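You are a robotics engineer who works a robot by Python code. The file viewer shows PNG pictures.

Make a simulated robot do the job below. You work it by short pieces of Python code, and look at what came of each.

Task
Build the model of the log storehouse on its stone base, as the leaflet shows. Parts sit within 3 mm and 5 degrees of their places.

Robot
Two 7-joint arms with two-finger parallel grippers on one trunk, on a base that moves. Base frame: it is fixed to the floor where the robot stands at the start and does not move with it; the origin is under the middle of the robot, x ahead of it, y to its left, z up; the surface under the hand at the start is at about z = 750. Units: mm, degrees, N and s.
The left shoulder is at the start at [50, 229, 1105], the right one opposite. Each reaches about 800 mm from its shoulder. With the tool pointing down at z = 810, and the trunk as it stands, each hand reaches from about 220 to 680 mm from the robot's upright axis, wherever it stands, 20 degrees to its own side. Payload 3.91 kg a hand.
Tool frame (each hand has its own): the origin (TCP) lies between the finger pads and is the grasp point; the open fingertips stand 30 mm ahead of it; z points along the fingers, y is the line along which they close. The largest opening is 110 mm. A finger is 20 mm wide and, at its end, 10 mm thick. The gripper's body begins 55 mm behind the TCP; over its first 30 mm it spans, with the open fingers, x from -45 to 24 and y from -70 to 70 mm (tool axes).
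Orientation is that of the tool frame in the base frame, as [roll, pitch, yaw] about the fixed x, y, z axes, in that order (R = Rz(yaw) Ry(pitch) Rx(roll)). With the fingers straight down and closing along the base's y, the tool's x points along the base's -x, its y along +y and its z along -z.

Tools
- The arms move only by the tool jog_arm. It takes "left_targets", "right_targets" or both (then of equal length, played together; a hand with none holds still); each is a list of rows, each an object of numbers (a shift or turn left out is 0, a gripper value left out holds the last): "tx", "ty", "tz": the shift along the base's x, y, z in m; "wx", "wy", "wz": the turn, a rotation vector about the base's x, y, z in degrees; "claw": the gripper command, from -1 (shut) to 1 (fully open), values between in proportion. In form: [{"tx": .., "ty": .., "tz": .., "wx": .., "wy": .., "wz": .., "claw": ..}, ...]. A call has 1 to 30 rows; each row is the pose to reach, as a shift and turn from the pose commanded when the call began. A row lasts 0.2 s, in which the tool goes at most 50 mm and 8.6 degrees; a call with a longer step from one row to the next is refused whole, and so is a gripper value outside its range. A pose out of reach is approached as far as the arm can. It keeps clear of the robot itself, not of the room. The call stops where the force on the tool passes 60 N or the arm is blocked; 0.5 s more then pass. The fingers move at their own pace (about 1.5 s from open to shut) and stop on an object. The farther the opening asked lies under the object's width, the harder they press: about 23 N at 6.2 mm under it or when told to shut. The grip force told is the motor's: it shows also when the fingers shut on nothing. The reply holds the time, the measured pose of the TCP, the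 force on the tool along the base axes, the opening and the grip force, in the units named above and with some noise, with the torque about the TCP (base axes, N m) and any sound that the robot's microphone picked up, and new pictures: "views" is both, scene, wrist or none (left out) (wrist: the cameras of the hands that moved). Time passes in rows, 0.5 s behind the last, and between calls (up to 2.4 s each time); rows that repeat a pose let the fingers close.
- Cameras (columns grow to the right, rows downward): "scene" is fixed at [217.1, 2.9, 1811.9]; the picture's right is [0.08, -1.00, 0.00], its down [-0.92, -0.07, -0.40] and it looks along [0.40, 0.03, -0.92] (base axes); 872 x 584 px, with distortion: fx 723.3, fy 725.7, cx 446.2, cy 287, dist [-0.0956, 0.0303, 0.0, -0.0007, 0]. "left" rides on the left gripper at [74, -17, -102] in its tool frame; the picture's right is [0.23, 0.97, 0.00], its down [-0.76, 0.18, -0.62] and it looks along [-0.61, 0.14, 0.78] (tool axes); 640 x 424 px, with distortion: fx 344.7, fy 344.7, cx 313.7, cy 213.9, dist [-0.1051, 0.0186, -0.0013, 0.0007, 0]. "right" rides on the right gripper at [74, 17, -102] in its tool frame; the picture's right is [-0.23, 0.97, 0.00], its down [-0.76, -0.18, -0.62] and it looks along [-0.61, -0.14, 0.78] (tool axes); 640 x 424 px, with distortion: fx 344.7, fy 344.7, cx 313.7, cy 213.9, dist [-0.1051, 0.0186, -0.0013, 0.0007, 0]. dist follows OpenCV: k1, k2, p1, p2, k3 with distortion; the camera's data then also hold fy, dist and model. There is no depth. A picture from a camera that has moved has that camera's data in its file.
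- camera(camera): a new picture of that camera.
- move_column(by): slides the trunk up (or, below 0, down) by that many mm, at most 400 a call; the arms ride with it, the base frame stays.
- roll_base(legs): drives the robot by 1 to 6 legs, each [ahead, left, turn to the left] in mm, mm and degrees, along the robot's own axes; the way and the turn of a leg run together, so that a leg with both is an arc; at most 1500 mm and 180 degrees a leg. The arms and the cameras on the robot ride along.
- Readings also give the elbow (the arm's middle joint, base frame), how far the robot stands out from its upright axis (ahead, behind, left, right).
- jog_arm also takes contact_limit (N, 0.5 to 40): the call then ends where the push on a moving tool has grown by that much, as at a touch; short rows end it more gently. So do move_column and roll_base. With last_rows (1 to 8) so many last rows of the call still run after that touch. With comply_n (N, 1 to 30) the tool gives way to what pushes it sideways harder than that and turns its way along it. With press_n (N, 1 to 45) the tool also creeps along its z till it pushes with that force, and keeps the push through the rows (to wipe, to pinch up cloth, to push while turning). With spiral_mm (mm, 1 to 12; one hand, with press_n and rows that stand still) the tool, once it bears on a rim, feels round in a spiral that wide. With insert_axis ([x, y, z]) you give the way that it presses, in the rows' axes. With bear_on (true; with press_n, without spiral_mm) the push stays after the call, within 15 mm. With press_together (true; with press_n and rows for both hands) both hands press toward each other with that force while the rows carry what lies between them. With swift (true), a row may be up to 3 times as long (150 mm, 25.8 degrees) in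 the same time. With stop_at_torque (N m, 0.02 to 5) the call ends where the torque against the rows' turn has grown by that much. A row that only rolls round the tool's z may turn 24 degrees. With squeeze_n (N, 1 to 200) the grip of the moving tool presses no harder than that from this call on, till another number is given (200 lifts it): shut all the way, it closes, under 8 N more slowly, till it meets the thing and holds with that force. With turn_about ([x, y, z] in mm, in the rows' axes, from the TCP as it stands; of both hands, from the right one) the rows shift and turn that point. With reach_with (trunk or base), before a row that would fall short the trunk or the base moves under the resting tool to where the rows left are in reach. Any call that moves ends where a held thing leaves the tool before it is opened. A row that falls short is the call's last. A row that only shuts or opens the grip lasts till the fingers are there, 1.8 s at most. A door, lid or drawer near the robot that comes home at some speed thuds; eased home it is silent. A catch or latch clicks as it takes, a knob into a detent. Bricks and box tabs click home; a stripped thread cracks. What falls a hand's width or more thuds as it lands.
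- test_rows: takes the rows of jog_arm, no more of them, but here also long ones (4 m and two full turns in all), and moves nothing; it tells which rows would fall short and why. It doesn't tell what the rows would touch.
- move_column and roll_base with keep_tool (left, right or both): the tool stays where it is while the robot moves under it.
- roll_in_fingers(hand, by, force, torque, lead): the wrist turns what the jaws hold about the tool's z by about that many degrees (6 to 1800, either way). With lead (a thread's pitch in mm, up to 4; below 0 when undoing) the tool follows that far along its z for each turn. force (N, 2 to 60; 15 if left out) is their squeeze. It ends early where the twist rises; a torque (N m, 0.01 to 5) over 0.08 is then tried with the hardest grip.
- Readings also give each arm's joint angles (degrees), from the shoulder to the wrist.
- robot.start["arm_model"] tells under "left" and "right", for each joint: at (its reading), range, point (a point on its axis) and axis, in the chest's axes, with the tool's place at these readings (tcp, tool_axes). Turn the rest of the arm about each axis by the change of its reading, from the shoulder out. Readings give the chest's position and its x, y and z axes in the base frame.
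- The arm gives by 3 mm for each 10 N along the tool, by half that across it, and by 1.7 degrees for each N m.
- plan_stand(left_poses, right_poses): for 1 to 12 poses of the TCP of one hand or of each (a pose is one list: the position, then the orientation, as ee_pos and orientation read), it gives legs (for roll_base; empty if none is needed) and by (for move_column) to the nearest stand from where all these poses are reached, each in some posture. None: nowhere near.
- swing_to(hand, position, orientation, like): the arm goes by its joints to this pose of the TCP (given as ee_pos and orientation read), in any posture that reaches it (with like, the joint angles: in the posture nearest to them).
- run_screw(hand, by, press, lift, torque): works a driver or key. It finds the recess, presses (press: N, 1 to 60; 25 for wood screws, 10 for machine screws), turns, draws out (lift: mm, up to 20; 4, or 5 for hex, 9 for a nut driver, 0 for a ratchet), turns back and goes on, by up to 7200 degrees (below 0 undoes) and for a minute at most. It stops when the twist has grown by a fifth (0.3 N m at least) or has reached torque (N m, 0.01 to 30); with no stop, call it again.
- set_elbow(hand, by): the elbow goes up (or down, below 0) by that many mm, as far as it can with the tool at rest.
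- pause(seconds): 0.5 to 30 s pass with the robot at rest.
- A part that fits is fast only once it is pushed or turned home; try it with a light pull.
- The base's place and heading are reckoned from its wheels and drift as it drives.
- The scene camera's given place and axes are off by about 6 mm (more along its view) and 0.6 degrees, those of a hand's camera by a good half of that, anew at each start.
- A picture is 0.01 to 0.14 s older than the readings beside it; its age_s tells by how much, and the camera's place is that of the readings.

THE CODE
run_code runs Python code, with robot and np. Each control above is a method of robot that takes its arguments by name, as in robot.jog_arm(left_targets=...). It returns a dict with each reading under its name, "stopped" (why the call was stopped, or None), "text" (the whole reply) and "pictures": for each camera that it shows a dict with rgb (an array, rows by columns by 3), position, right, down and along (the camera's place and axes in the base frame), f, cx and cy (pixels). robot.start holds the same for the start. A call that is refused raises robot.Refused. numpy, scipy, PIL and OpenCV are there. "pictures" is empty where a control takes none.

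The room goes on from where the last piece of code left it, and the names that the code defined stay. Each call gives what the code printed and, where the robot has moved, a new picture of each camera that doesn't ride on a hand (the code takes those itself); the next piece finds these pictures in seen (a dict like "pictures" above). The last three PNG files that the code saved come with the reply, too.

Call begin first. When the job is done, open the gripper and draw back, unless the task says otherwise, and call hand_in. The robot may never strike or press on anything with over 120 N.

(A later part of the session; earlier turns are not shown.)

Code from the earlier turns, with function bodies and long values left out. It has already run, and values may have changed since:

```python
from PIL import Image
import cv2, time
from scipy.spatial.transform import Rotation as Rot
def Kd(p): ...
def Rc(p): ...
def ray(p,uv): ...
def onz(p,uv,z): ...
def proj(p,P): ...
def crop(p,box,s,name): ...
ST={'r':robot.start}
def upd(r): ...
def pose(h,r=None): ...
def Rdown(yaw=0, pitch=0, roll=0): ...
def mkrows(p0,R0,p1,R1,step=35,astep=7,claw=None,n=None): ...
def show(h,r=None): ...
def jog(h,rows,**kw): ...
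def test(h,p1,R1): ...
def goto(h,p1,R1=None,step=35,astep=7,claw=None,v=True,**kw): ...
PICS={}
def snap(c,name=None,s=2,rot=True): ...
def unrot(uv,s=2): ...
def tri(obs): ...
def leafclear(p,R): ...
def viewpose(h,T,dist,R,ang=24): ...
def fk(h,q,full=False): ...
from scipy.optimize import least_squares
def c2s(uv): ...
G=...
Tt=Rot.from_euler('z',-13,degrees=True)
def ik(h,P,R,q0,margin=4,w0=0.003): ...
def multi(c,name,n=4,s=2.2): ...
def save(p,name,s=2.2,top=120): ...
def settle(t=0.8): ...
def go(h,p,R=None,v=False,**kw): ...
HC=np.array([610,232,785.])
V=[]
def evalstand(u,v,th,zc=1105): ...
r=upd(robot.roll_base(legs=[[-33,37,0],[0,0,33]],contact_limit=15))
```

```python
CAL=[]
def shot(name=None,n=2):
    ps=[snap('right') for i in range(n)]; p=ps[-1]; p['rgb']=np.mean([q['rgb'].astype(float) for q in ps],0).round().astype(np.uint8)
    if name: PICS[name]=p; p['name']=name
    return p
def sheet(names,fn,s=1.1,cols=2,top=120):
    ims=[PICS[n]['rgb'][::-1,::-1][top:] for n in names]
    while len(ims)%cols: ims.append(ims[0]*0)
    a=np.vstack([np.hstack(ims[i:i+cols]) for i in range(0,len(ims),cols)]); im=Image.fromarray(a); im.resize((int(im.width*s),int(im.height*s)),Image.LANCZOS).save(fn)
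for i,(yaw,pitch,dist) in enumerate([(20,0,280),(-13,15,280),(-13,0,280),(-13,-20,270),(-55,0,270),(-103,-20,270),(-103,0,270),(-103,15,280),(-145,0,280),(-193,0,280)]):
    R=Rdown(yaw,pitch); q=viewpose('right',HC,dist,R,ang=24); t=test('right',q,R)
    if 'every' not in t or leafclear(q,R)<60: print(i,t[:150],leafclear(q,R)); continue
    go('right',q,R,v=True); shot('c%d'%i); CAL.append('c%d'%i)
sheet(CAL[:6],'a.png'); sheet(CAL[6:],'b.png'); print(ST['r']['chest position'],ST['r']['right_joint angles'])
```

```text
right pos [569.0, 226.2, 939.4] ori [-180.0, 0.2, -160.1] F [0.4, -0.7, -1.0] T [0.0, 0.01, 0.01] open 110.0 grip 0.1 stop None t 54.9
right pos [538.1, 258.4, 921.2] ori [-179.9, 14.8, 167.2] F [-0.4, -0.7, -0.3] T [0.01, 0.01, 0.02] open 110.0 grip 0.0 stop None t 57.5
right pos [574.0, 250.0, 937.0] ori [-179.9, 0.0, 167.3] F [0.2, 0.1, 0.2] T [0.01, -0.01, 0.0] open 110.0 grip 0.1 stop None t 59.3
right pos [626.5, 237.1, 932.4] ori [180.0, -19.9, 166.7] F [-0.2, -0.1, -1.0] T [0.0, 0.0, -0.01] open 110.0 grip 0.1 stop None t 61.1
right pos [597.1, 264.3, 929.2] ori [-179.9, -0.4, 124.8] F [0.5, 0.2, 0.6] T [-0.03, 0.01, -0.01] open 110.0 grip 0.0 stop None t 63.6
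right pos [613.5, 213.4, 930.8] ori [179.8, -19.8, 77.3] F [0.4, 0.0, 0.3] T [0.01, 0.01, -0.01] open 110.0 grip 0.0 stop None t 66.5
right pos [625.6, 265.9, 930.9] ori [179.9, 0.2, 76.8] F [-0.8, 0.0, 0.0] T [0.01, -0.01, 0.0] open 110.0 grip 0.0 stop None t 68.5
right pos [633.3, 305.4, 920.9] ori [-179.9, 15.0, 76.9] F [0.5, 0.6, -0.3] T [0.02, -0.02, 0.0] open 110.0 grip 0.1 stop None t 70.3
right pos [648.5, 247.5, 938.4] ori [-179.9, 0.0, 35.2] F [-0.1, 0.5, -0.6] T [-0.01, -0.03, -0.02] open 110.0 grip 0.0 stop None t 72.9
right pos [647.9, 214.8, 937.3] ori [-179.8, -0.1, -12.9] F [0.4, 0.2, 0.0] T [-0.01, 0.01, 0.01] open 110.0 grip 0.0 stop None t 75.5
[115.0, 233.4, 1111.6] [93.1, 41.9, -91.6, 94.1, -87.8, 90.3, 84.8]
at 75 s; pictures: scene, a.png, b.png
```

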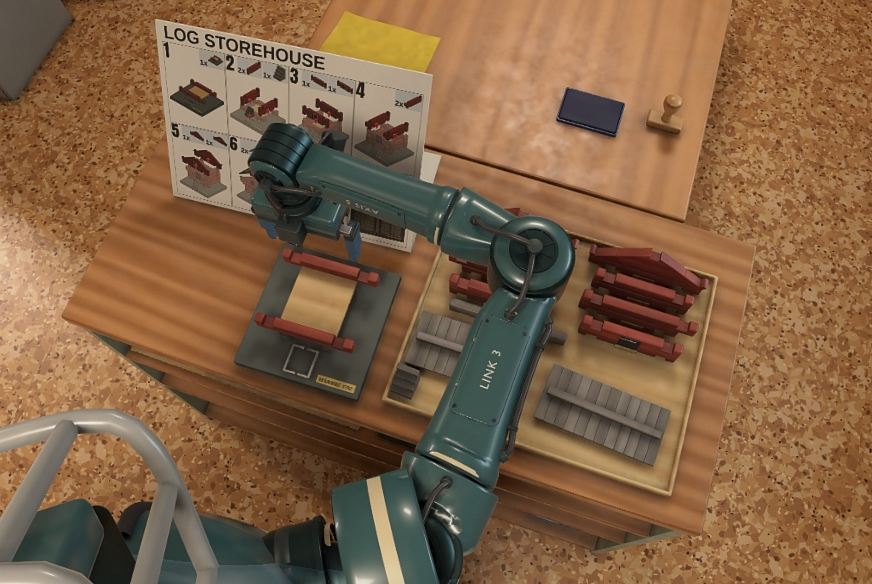

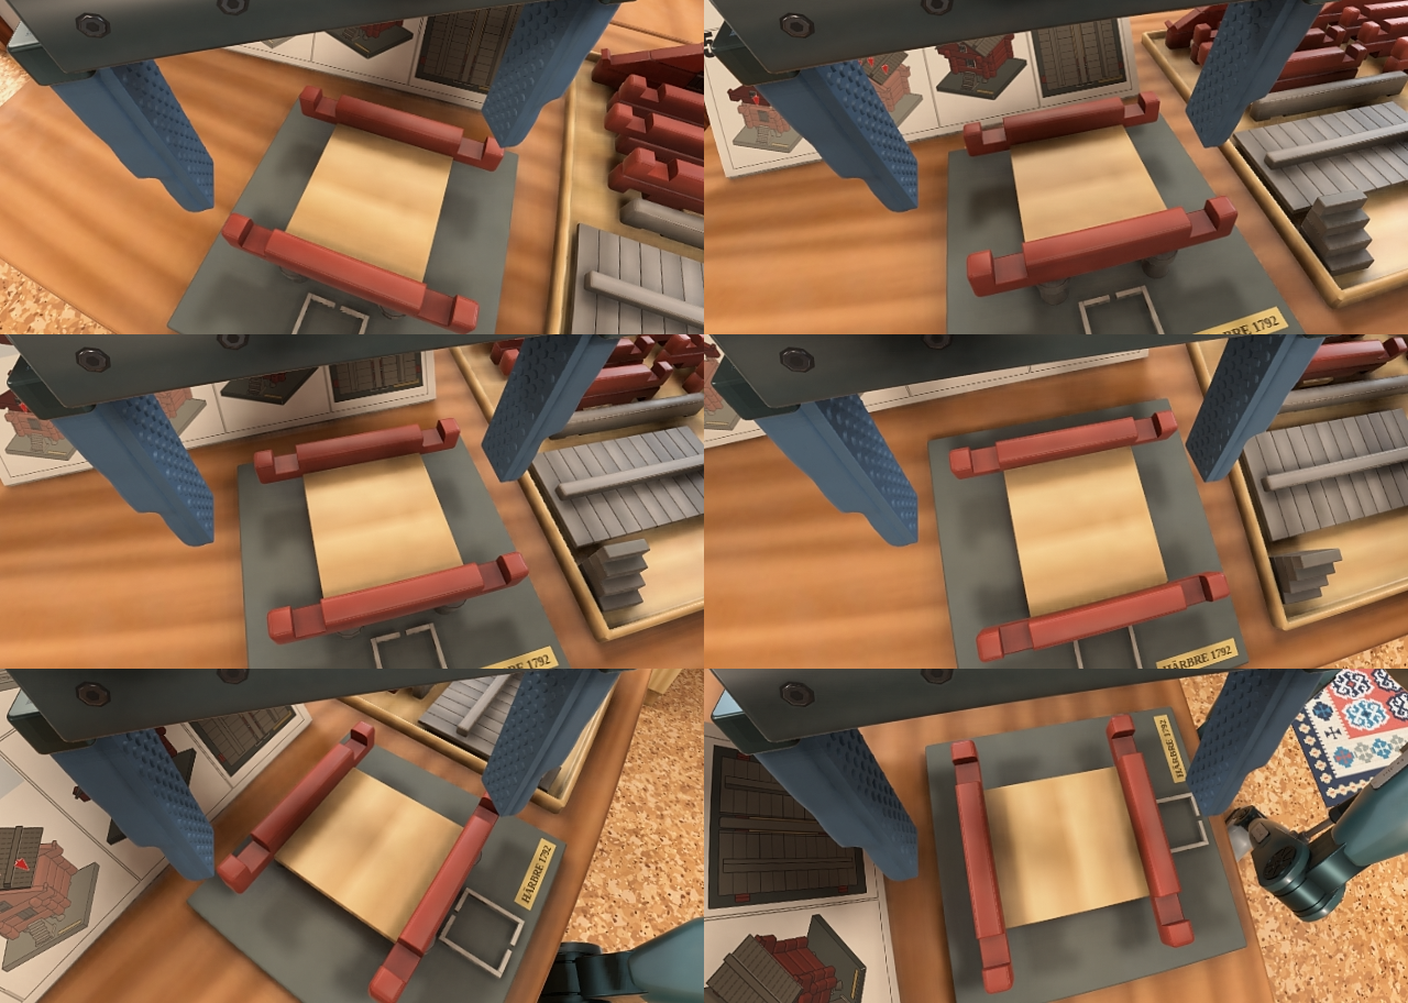

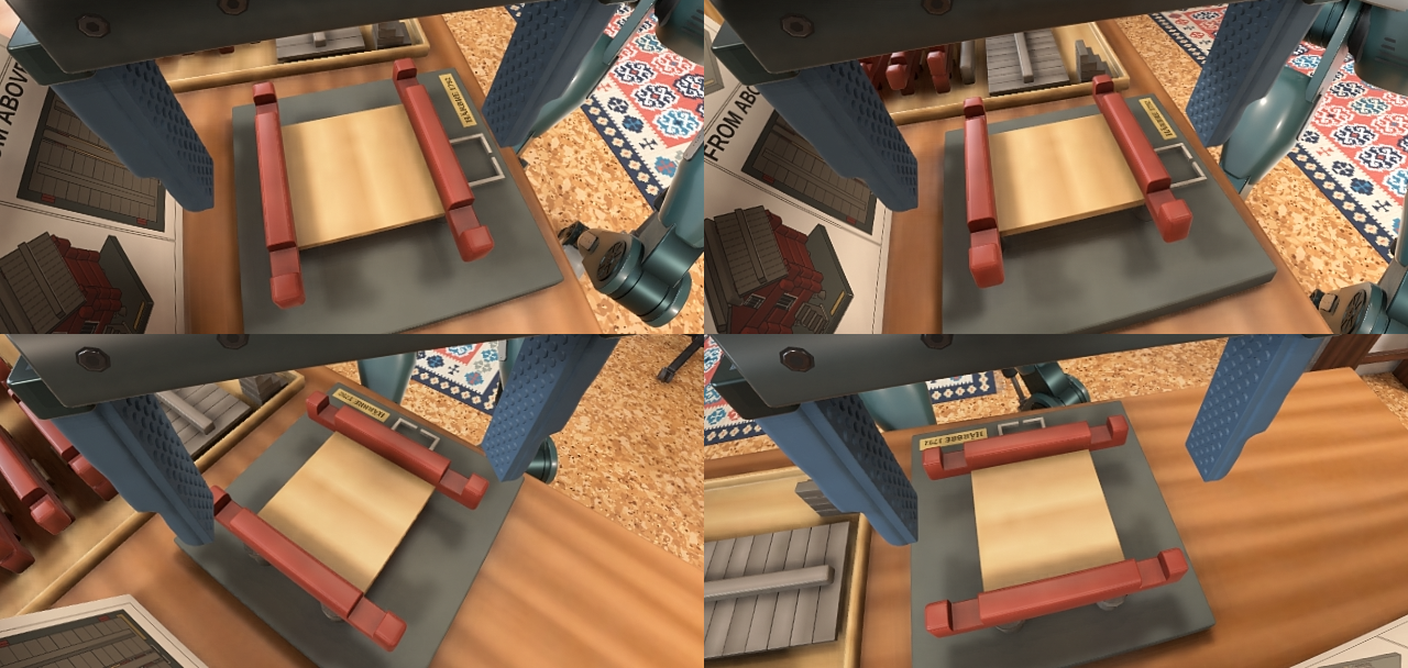

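```python
def big(n,fn,box=(160,120,560,424),s=3.5):
    # box in the rotated picture
    a=PICS[n]['rgb'][::-1,::-1] if isinstance(n,str) else n[::-1,::-1]
    im=Image.fromarray(a.copy()).crop(box); im=im.resize((int(im.width*s),int(im.height*s)),Image.LANCZOS); im.save(fn)
def unbig(uv,box=(160,120,560,424),s=3.5):
    uv=np.array(uv,float).reshape(-1,2); return np.c_[639-((uv[:,0]+.5)/s-.5+box[0]),423-((uv[:,1]+.5)/s-.5+box[1])]
big('c3','a.png'); big('c5','b.png'); big('c7','c.png')
```

```text
at 75 s; pictures: a.png, b.png, c.png
```

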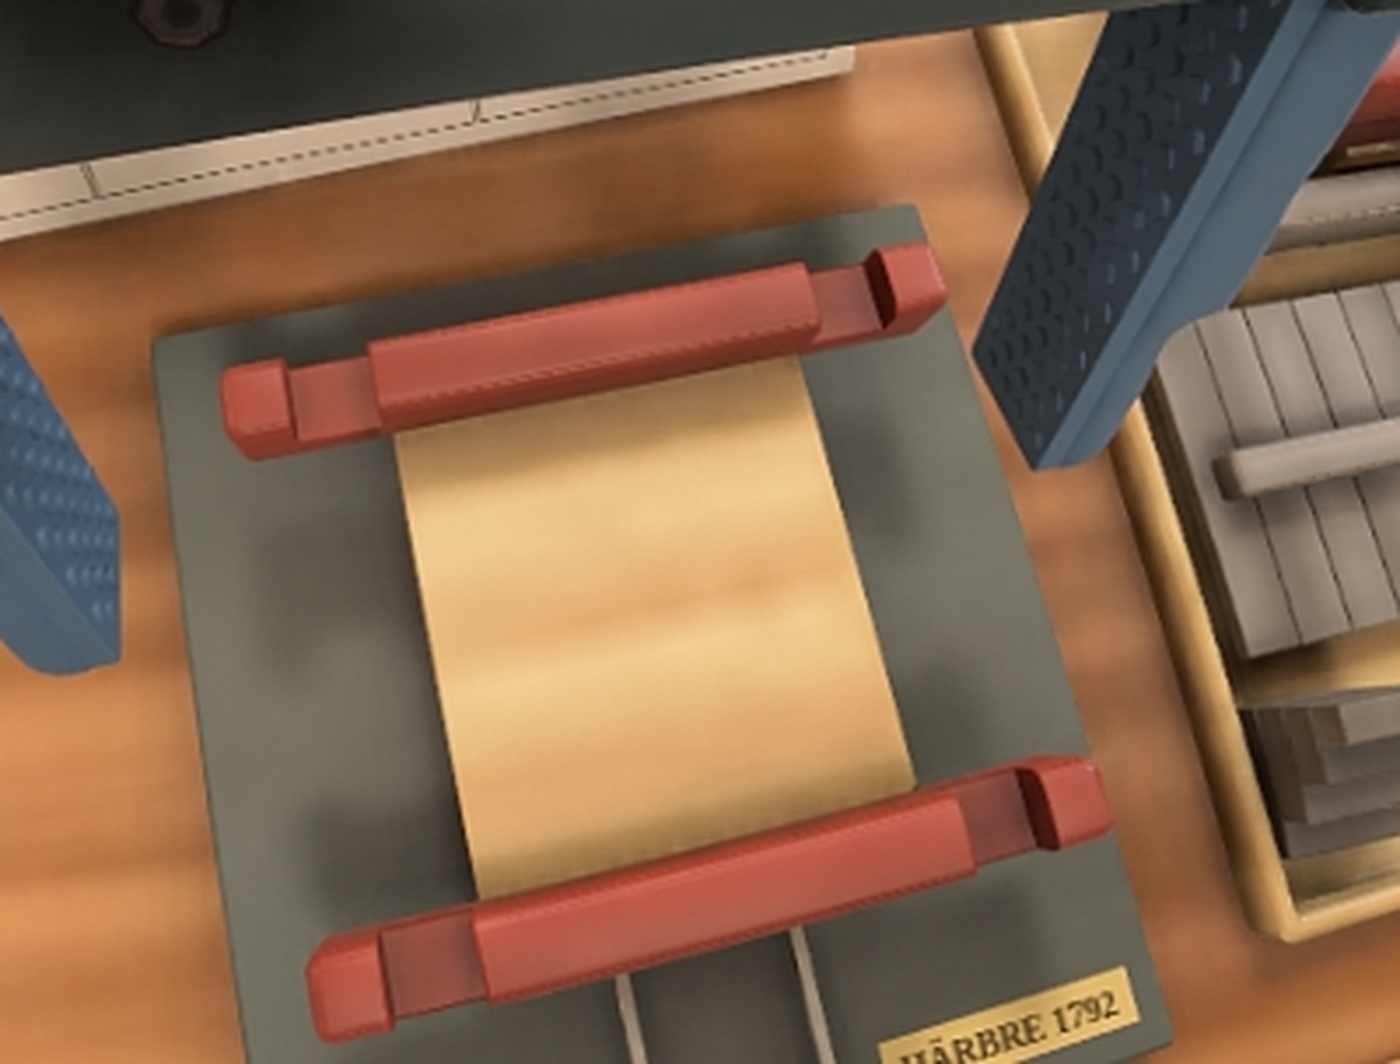

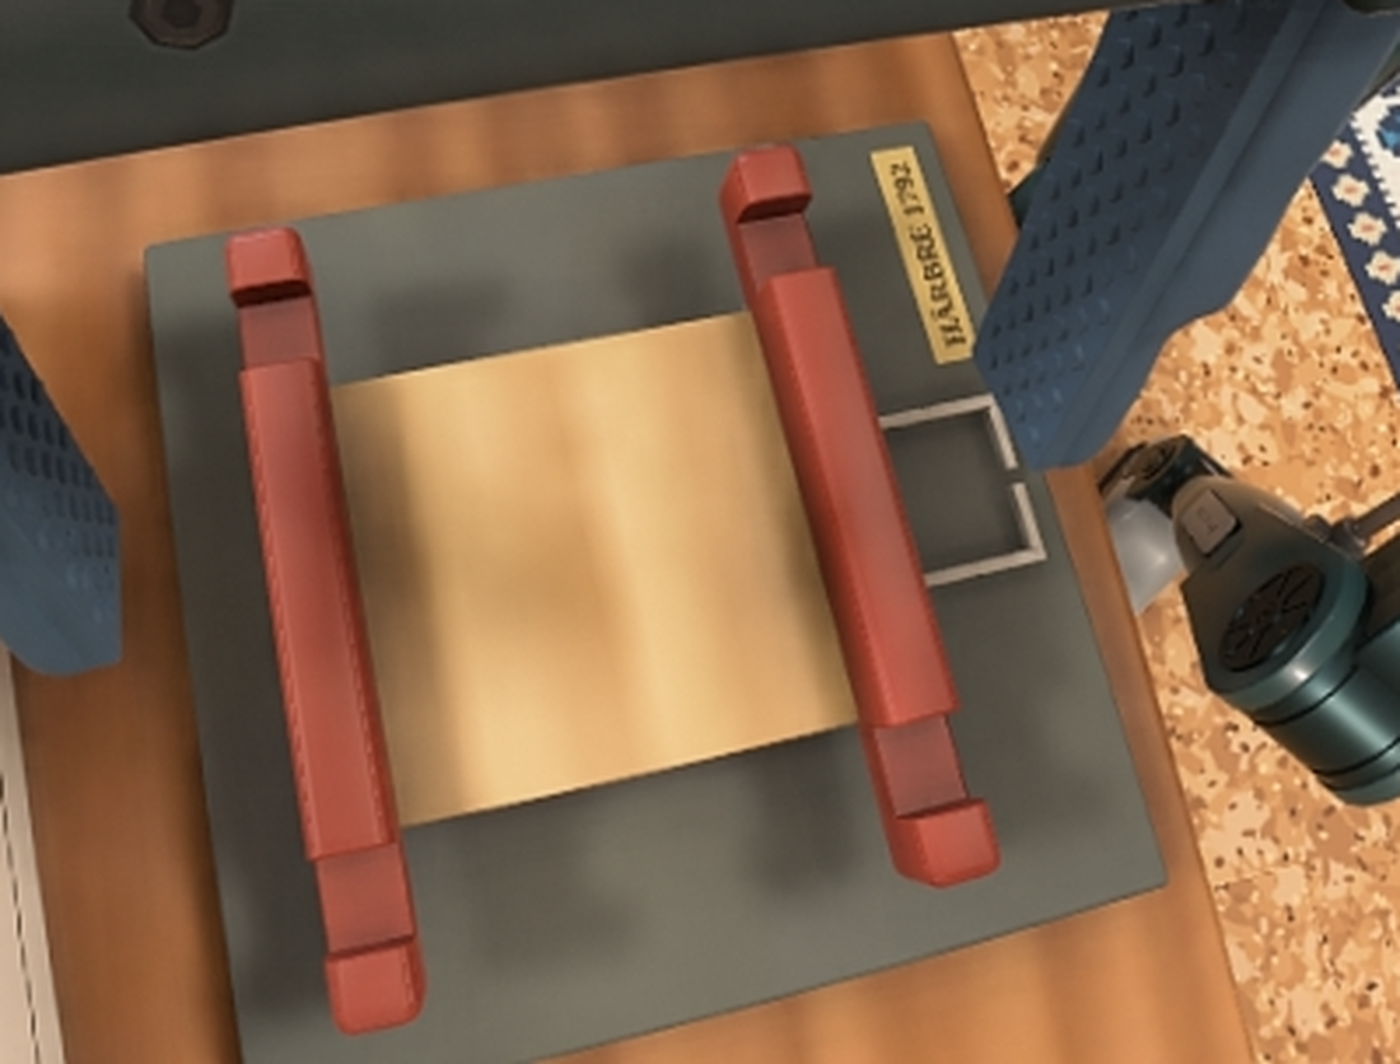

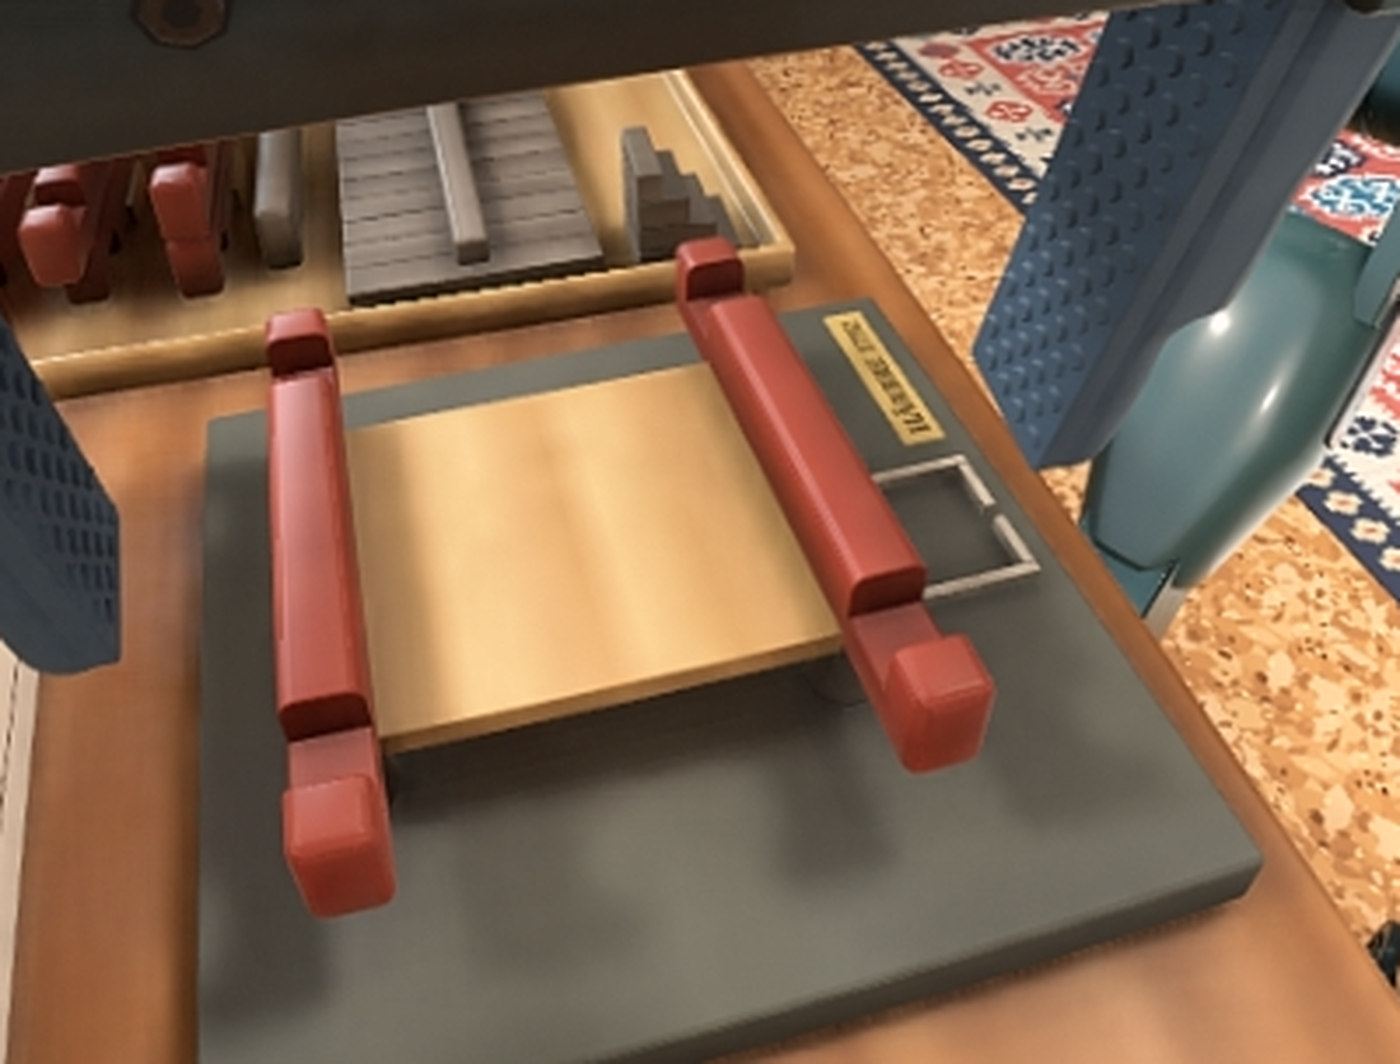

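```python
pk={'labBR':{'c3':(1126,965),'c5':(871,152),'c7':(823,317)},'labFR':{'c3':(1140,1020),'c5':(910,146),'c7':(859,312)},'labBL':{'c3':(879,1044),'c5':(937,364),'c7':(904,445)},
'plBR':{'c3':(917,204),'c5':(145,247),'c7':(207,420)},'plFR':{'c3':(1171,1043),'c5':(928,121),'c7':(871,297)},'plFL':{'c5':(1166,883),'c7':(1260,858)},
'flBL':{'c3':(394,433),'c5':(401,827),'c7':(380,738)},'flBR':{'c3':(798,355),'c5':(332,387),'c7':(346,431)},'flFL':{'c5':(857,721),'c7':(838,634)},'flFR':{'c5':(751,311),'c7':(709,362)},
'fr_FL':{'c5':(1046,558),'c7':(1040,571)},'fr_FR':{'c5':(992,394),'c7':(962,456)},
'midB_L':{'c3':(374,372),'c5':(348,852),'c7':(322,698)},'midB_R':{'c3':(812,290),'c5':(280,363),'c7':(298,374)},
'midF_L':{'c3':(481,962),'c5':(918,718),'c7':(888,573)},'midF_R':{'c3':(967,830),'c5':(803,270),'c7':(734,296)}}
PT={}
for k,o in pk.items():
    X,e=tri([(PICS[n],unbig(uv)) for n,uv in o.items()]); PT[k]=X; print(k,X,Tt.inv().apply(X),e)
```

```text
labBR [484.06 153.43 766.37] [437.14 258.38 766.37] [1.2, 0.4, 0.9]
labFR [472.03 155.95 765.33] [424.85 258.13 765.33] [1.4, 0.7, 0.8]
labBL [497.89 212.68 766.16] [437.29 319.23 766.16] [1.4, 0.4, 1.0]
plBR [669.35 101.8  763.6 ] [629.3  249.76 763.6 ] [1.6, 0.3, 1.3]
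plFR [463.96 151.66 765.69] [417.95 252.15 765.69] [1.5, 0.9, 1.0]
plFL [509.82 345.27 765.28] [419.08 451.11 765.28] [0.0, 0.0]
flBL [660.03 254.83 797.8 ] [585.78 396.77 797.8 ] [0.6, 0.3, 0.3]
flBR [639.21 166.1  797.77] [585.46 305.63 797.77] [0.7, 0.1, 0.6]
flFL [568.33 275.66 797.71] [491.76 396.44 797.71] [0.2, 0.2]
flFR [547.2  187.38 798.04] [491.02 305.67 798.04] [0.0, 0.0]
fr_FL [499.2  266.68 768.69] [426.41 372.14 768.69] [0.2, 0.2]
fr_FR [489.89 225.41 768.64] [426.63 329.83 768.64] [0.1, 0.1]
midB_L [668.58 254.19 815.64] [594.26 398.08 815.64] [0.3, 0.5, 0.3]
midB_R [646.96 163.81 818.04] [593.53 305.14 818.04] [0.7, 0.4, 0.6]
midF_L [560.62 279.23 815.25] [483.43 398.19 815.25] [1.5, 1.3, 0.4]
midF_R [539.77 188.52 817.53] [483.53 305.11 817.53] [0.9, 0.4, 0.8]
at 75 s; pictures: none, as the robot has not moved
```

```python
from scipy.ndimage import map_coordinates, gaussian_filter, binary_dilation
HE=np.zeros(6)   # camera-frame correction: rotvec deg, shift mm
def cam(p,he=None):
    he=HE if he is None else he
    if p['rgb'].shape[0]!=424: return p
    M=Rc(p); M2=Rot.from_rotvec(he[:3],degrees=True).as_matrix()@M
    q=dict(p); q['position']=np.array(p['position'])+M.T@he[3:6]; q['right'],q['down'],q['along']=M2; return q
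def fproj(p,P):
    c=(np.asarray(P,float).reshape(-1,3)-np.array(p['position']))@Rc(p).T; x=c[:,0]/c[:,2]; y=c[:,1]/c[:,2]; k1,k2,p1,p2,k3=p['dist']; r2=x*x+y*y; f=1+k1*r2+k2*r2*r2
    return np.c_[p['f']*(x*f+2*p1*x*y+p2*(r2+2*x*x))+p['cx'],p['fy']*(y*f+p1*(r2+2*y*y)+2*p2*x*y)+p['cy']]
def gmask(p):
    if 'mask' in p: return p['mask']
    a=p['rgb'].astype(int); m=(a[...,2]>a[...,0]+8)
    m=cv2.morphologyEx(m.astype(np.uint8),cv2.MORPH_OPEN,np.ones((3,3)))>0
    if a.shape[0]==424:
        yy,xx=np.mgrid[:424,:640]; m|=yy>(303-(xx-85)*0.128)-4
    m=binary_dilation(m,iterations=5); m[:4]=m[-4:]=True; m[:,:4]=m[:,-4:]=True; p['mask']=m; return m
def fimg(p):
    if 'fl' not in p: p['fl']=gaussian_filter(p['rgb'].astype(float),(0.5,0.5,0))
    return p['fl']
def occluded(o,P,boxes,eps=0.8):
    occ=np.zeros(len(P),bool)
    for c,Rm,hs in boxes:
        a=(o-c)@Rm; d=(P-c)@Rm-a; d=np.where(np.abs(d)<1e-9,1e-9,d); h=np.array(hs)
        t1=(-h-a)/d; t2=(h-a)/d; tn=np.minimum(t1,t2).max(1); tf=np.maximum(t1,t2).min(1); L=np.linalg.norm(d,axis=1)
        occ|=(np.minimum(tf,1)-tn)*L>eps
    return occ
def findedges(p,q,A,B,boxes,rad,thr=6,sp=3,pol=None):
    # p picture, q corrected camera, segment A-B; returns s, uv found, normals
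    L=np.linalg.norm(np.diff(fproj(q,[A,B]),axis=0)); n=int(min(max(2,L/sp),40)); s=(np.arange(n)+.5)/n
    P=A+s[:,None]*(B-A)
    if ((P-q['position'])@Rc(q)[2]).min()<30: return None
    uv=fproj(q,P); t=fproj(q,P+(B-A)*1e-3)-uv; t/=np.linalg.norm(t,axis=1,keepdims=True); nr=np.c_[-t[:,1],t[:,0]]
    H,W=p['rgb'].shape[:2]; ok=(uv[:,0]>4)&(uv[:,0]<W-5)&(uv[:,1]>4)&(uv[:,1]<H-5)
    ok[ok]&=~gmask(p)[uv[ok,1].round().astype(int),uv[ok,0].round().astype(int)]
    ok&=~occluded(np.array(q['position']),P,boxes)
    if not ok.any(): return None
    s,uv,t,nr=s[ok],uv[ok],t[ok],nr[ok]; d=np.arange(-rad-1,rad+1.01,0.25); F=fimg(p); prof=0
    for k in (-1,0,1):
        X=uv[:,None,:]+d[None,:,None]*nr[:,None,:]+k*t[:,None,:]
        prof=prof+np.stack([map_coordinates(F[...,c],[X[...,1],X[...,0]],order=1,mode='nearest') for c in range(3)],-1)/3
    g=prof[:,4:]-prof[:,:-4]; dd=d[2:-2]
    g=np.linalg.norm(g,axis=2) if pol is None else np.maximum(g@np.array(pol,float)/np.linalg.norm(pol),0)
    g=gaussian_filter(g,(0,1.2)); i=g.argmax(1); ok=(i>0)&(i<g.shape[1]-1)&(g.max(1)>thr); i=np.clip(i,1,g.shape[1]-2); j=np.arange(len(i))
    den=g[j,i-1]-2*g[j,i]+g[j,i+1]; off=dd[i]+0.25*0.5*(g[j,i-1]-g[j,i+1])/np.where(den==0,-1,den)
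    if not ok.any(): return None
    return s[ok],(uv+off[:,None]*nr)[ok],nr[ok]
def edgefit(pics,model,x0,free,rads=(5,3,2,1.5),he=None,prior=None,verbose=True,thr=6):
    # model(x,p)->(list of (A,B), boxes); x is a dict; he: None = fixed
    x=dict(x0); keys=list(free); h=HE.copy()
    for rad in rads:
        obs=[]
        for p in pics:
            segs,boxes=model(x,p); q=cam(p,h); o=[]
            for k,sg in enumerate(segs):
                if sg is None: continue
                e=findedges(p,q,np.array(sg[0]),np.array(sg[1]),boxes,rad,thr=thr,pol=sg[2] if len(sg)>2 else None)
                if e: o.append((np.full(len(e[0]),k),)+e)
            obs.append([np.concatenate(z) for z in zip(*o)] if o else None)
        def res(v,split=False):
            xx=dict(x); xx.update(zip(keys,v)); hh=v[len(keys):] if he else h; out=[]
            for p,o in zip(pics,obs):
                if o is None: out.append(np.zeros(0)); continue
                segs,_=model(xx,p); SS=np.array([[s[0],s[1]] if s is not None else np.zeros((2,3)) for s in segs],float); P=SS[o[0],0]+o[1][:,None]*(SS[o[0],1]-SS[o[0],0])
                out.append(((fproj(cam(p,hh),P)-o[2])*o[3]).sum(1))
            if split: return out
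            pr=[(xx[k]-x0[k])/(prior or {}).get(k,20.) for k in keys]
            return np.concatenate(out+[pr]+([hh/np.array([2,2,2,10,10,10])] if he else []))
        v0=np.r_[[x[k] for k in keys],h if he else []]
        s=least_squares(res,v0,loss='cauchy',f_scale=max(0.3,rad/6),max_nfev=25); x.update(zip(keys,s.x))
        if he: h=s.x[len(keys):]
    rs=res(s.x,True)
    if verbose:
        print({k:round(float(x[k]),2) for k in keys}); print('n',[len(r) for r in rs],'med',[round(float(np.median(np.abs(r))),2) if len(r) else None for r in rs])
        if he: print('HE',h)
    edgefit.obs=obs; edgefit.rs=rs
    return (x,h) if he else x
def frame(x,y,z,yaw,rx=0,ry=0):
    M=(Rot.from_euler('z',yaw,degrees=True)*Rot.from_euler('xy',[rx,ry],degrees=True)).as_matrix(); o=np.array([x,y,z],float)
    return o,M
def basemodel(x,p=None):
    # house frame: a = depth (away from the robot), b = left, origin mid between the sills
    o,M=frame(x['x'],x['y'],0,x['yaw']); W=lambda a,b,z: o+M@np.array([a,b,z])
    fw,zf=x['fw'],x['zf']; zl=x['zl']; a0,a1,b0,b1=x['la0'],x['la1'],x['lb0'],x['lb1']; cl=(np.array(p['position'])-o)@M
    S=[(W(-42,fw,zf),W(42,fw,zf)) if cl[1]<fw else None,(W(-42,-fw,zf),W(42,-fw,zf)) if cl[1]>-fw else None,
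       (W(a0,b0+1,zl),W(a0,b1-1,zl)),(W(a1,b0+1,zl),W(a1,b1-1,zl)),(W(a0+1,b0,zl),W(a1-1,b0,zl)),(W(a0+1,b1,zl),W(a1-1,b1,zl))]
    pa0,pa1,pb,zp=x['pa0'],x['pa1'],x['pb'],x['zp']
    S+=[(W(pa0,-pb+4,zp),W(pa0,pb-4,zp)) if cl[0]>pa0 else None,(W(pa1,-pb+4,zp),W(pa1,pb-4,zp)) if cl[0]<pa1 else None,
        (W(pa0+4,pb,zp),W(pa1-4,pb,zp)) if cl[1]<pb else None,(W(pa0+4,-pb,zp),W(pa1-4,-pb,zp)) if cl[1]>-pb else None]
    B=[(W(s*55,0,806),M,(10.5,79,13)) for s in (-1,1)]+[(W(0,0,zf-3),M,(46,fw-.5,2.5))]
    return S,B
def overlay(p,segs,fn=None,box=(160,120,560,424),s=3.5,col=(0,255,0),base=None):
    hand=p['rgb'].shape[0]==424; q=cam(p); a=p['rgb'][::-1,::-1] if hand else p['rgb']
    im=base if base is not None else np.array(Image.fromarray(a.copy()).crop(box).resize((int((box[2]-box[0])*s),int((box[3]-box[1])*s)),Image.LANCZOS))
    for sg in segs:
        if sg is None: continue
        A,B=np.array(sg[0]),np.array(sg[1]); P=A+np.linspace(0,1,8)[:,None]*(B-A)
        if ((P-q['position'])@Rc(q)[2]).min()<20: continue
        uv=fproj(q,P)
        if hand: uv=np.array([639,423])-uv
        uv=(uv-np.array(box[:2])+.5)*s-.5
        if np.abs(uv).max()>2e4: continue
        cv2.polylines(im,[(uv*16).round().astype(np.int32)],False,col,1,cv2.LINE_AA,4)
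    if fn: Image.fromarray(im).save(fn)
    return im
c=Tt.apply([538.6,351.3,0])
x0=dict(x=c[0],y=c[1],yaw=-13,fw=45.5,zf=797.8,zl=766,la0=-113.7,la1=-101.4,lb0=-93,lb1=-32,pa0=-120,pa1=91,pb=99.8,zp=765)
XB,h=edgefit([PICS[n] for n in CAL],basemodel,x0,list(x0),he=True,prior={'x':1e3,'y':1e3},rads=(5,4,3,2,1.5))
HE=h
overlay(PICS['c4'],basemodel(XB,PICS['c4'])[0],'a.png')
```

```text
{'x': 583.25, 'y': 223.23, 'yaw': -13.07, 'fw': 55.44, 'zf': 801.85, 'zl': 764.89, 'la0': -115.84, 'la1': -101.05, 'lb0': -111.44, 'lb1': -38.45, 'pa0': -123.82, 'pa1': 127.55, 'pb': 119.62, 'zp': 764.81}
n [124, 133, 164, 203, 164, 200, 155, 154, 152, 134] med [0.19, 0.65, 0.55, 0.18, 0.33, 0.19, 0.53, 0.32, 0.34, 0.23]
HE [  0.1    0.62   0.3    3.8   13.38 -51.86]
at 75 s; pictures: a.png
```

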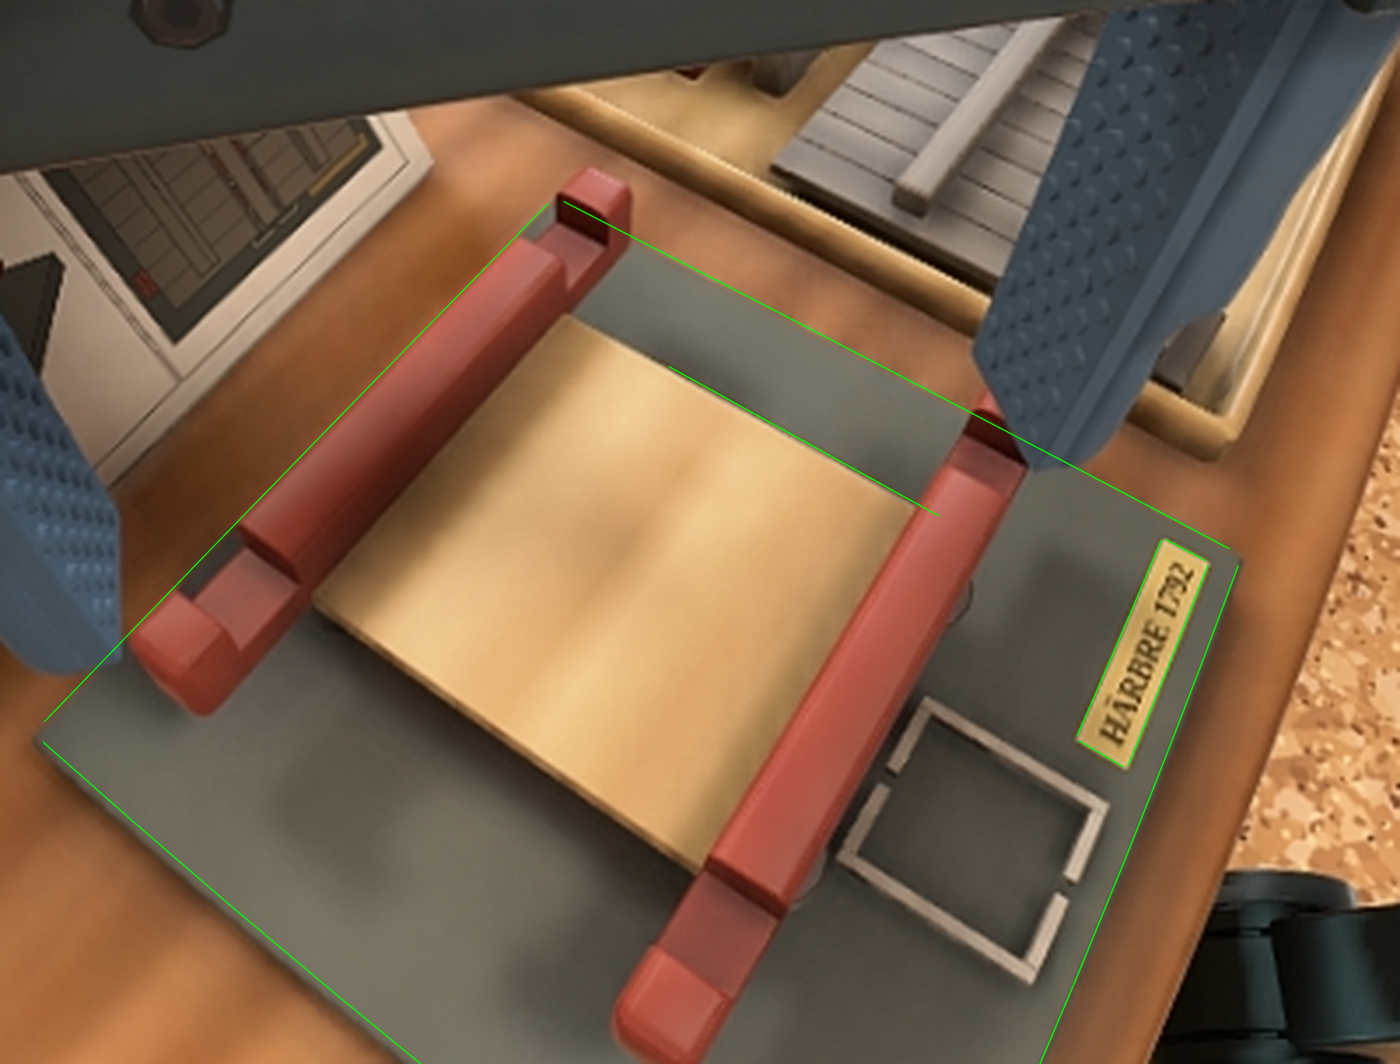

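```python
HE=np.zeros(6)
L=[(-193,0,(630,225,1020)),(-103,0,(625,265,1030)),(-103,0,(590,230,880)),(-103,-10,(560,170,900)),(-13,0,(570,250,1030)),(-13,0,(545,215,880)),(-13,-10,(560,290,920)),(-13,0,(550,170,950))]
for i,(yaw,pitch,q) in enumerate(L):
    R=Rdown(yaw,pitch); q=np.array(q,float); t=test('right',q,R)
    if 'every' not in t or leafclear(q,R)<60: print(i,t[:150],leafclear(q,R)); continue
    go('right',q,R); shot('cc%d'%i); CAL.append('cc%d'%i)
sheet(CAL[10:],'b.png',s=1.0)
XB,h=edgefit([PICS[n] for n in CAL],basemodel,x0,list(x0),he=True,prior={'x':1e3,'y':1e3},rads=(5,4,3,2,1.5))
```

```text
{'x': 604.28, 'y': 220.81, 'yaw': -13.44, 'fw': 44.83, 'zf': 799.74, 'zl': 767.39, 'la0': -113.1, 'la1': -100.98, 'lb0': -92.24, 'lb1': -31.95, 'pa0': -119.84, 'pa1': 88.57, 'pb': 99.49, 'zp': 767.24}
n [128, 140, 152, 178, 137, 240, 164, 166, 127, 94, 209, 161, 163, 168, 128, 186, 167, 57] med [0.66, 0.71, 0.2, 0.9, 0.63, 0.16, 0.39, 0.44, 0.79, 0.32, 0.27, 0.2, 0.19, 0.37, 0.14, 0.11, 0.16, 1.02]
HE [ 0.2   0.71 -0.06  2.9  -1.23  2.6 ]
at 95 s; pictures: scene, b.png
```

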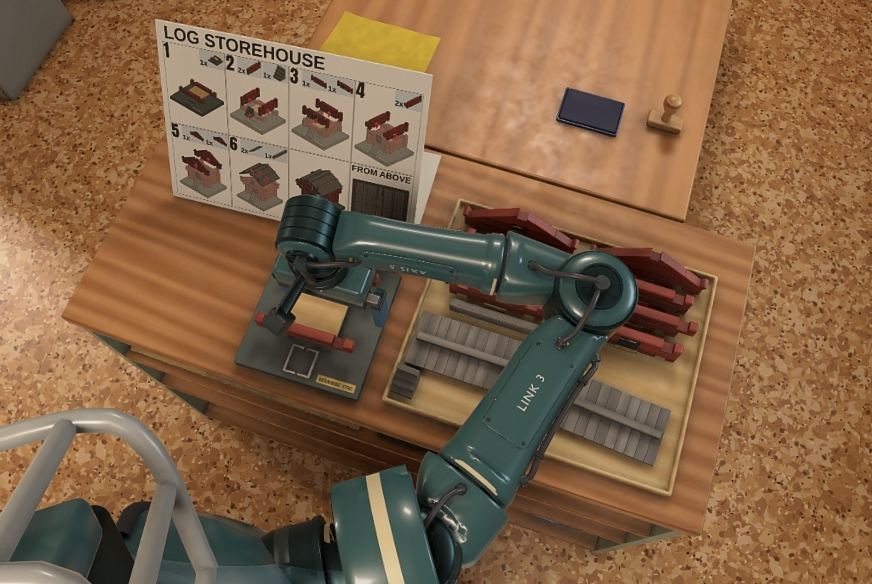

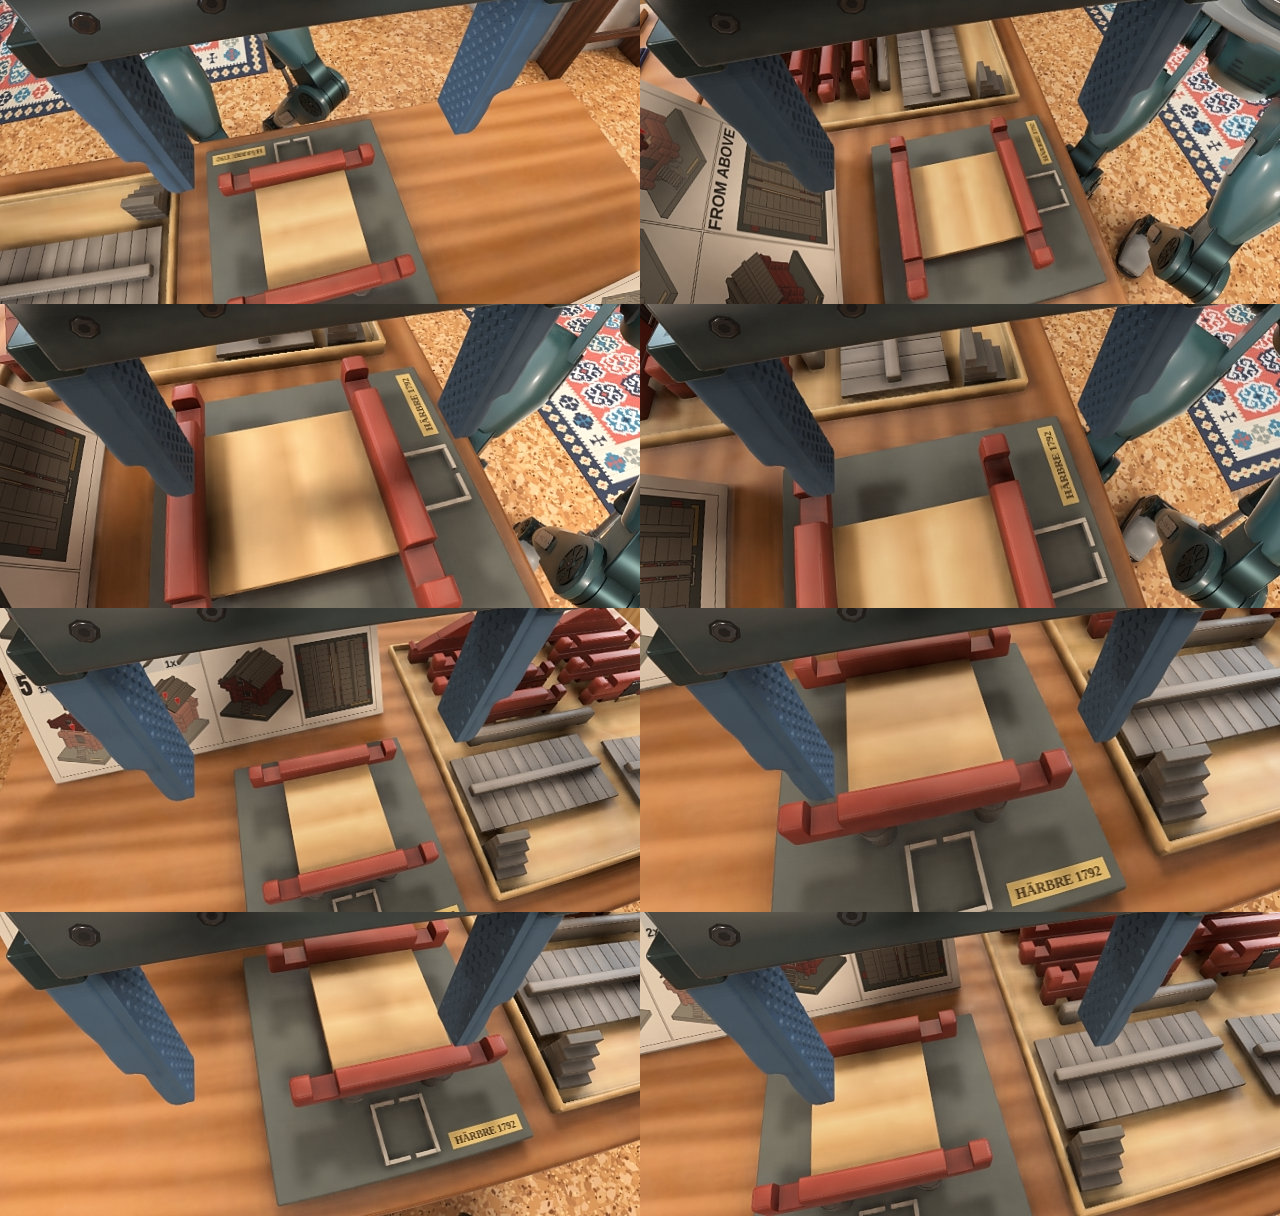

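```python
HE=h
for n in CAL:
    xx=edgefit([PICS[n]],basemodel,XB,['x','y','yaw'],rads=(3,2),verbose=False); print(n,np.array([xx[k]-XB[k] for k in('x','y','yaw')]),np.median(np.abs(edgefit.rs[0])).round(2))
big('cc5','a.png',box=(120,220,460,380),s=4.2); big('cc2','b.png',box=(330,150,500,424),s=4)
```

```text
c0 [ 1.31  0.19 -0.05] 0.17
c1 [ 0.12 -0.68 -0.23] 0.1
c2 [ 0.2  -0.15 -0.17] 0.13
c3 [-0.23  1.16  0.1 ] 0.17
c4 [0.21 1.02 0.08] 0.07
c5 [-0.17 -0.04  0.18] 0.11
c6 [ 0.17 -0.48  0.12] 0.22
c7 [ 0.43  1.16 -0.05] 0.16
c8 [-1.68  0.01  0.06] 0.17
c9 [ 0.23  1.5  -0.21] 0.12
cc0 [ 0.64 -0.07 -0.15] 0.17
cc1 [0.02 0.25 0.14] 0.14
cc2 [-0.35  0.1   0.17] 0.13
cc3 [ 0.95 -0.15  0.01] 0.12
cc4 [ 0.01  0.02 -0.08] 0.12
cc5 [ 0.01 -0.15 -0.06] 0.08
cc6 [-0.    0.21  0.06] 0.12
cc7 [-0.47 -0.83 -0.29] 0.21
at 95 s; pictures: a.png, b.png
```

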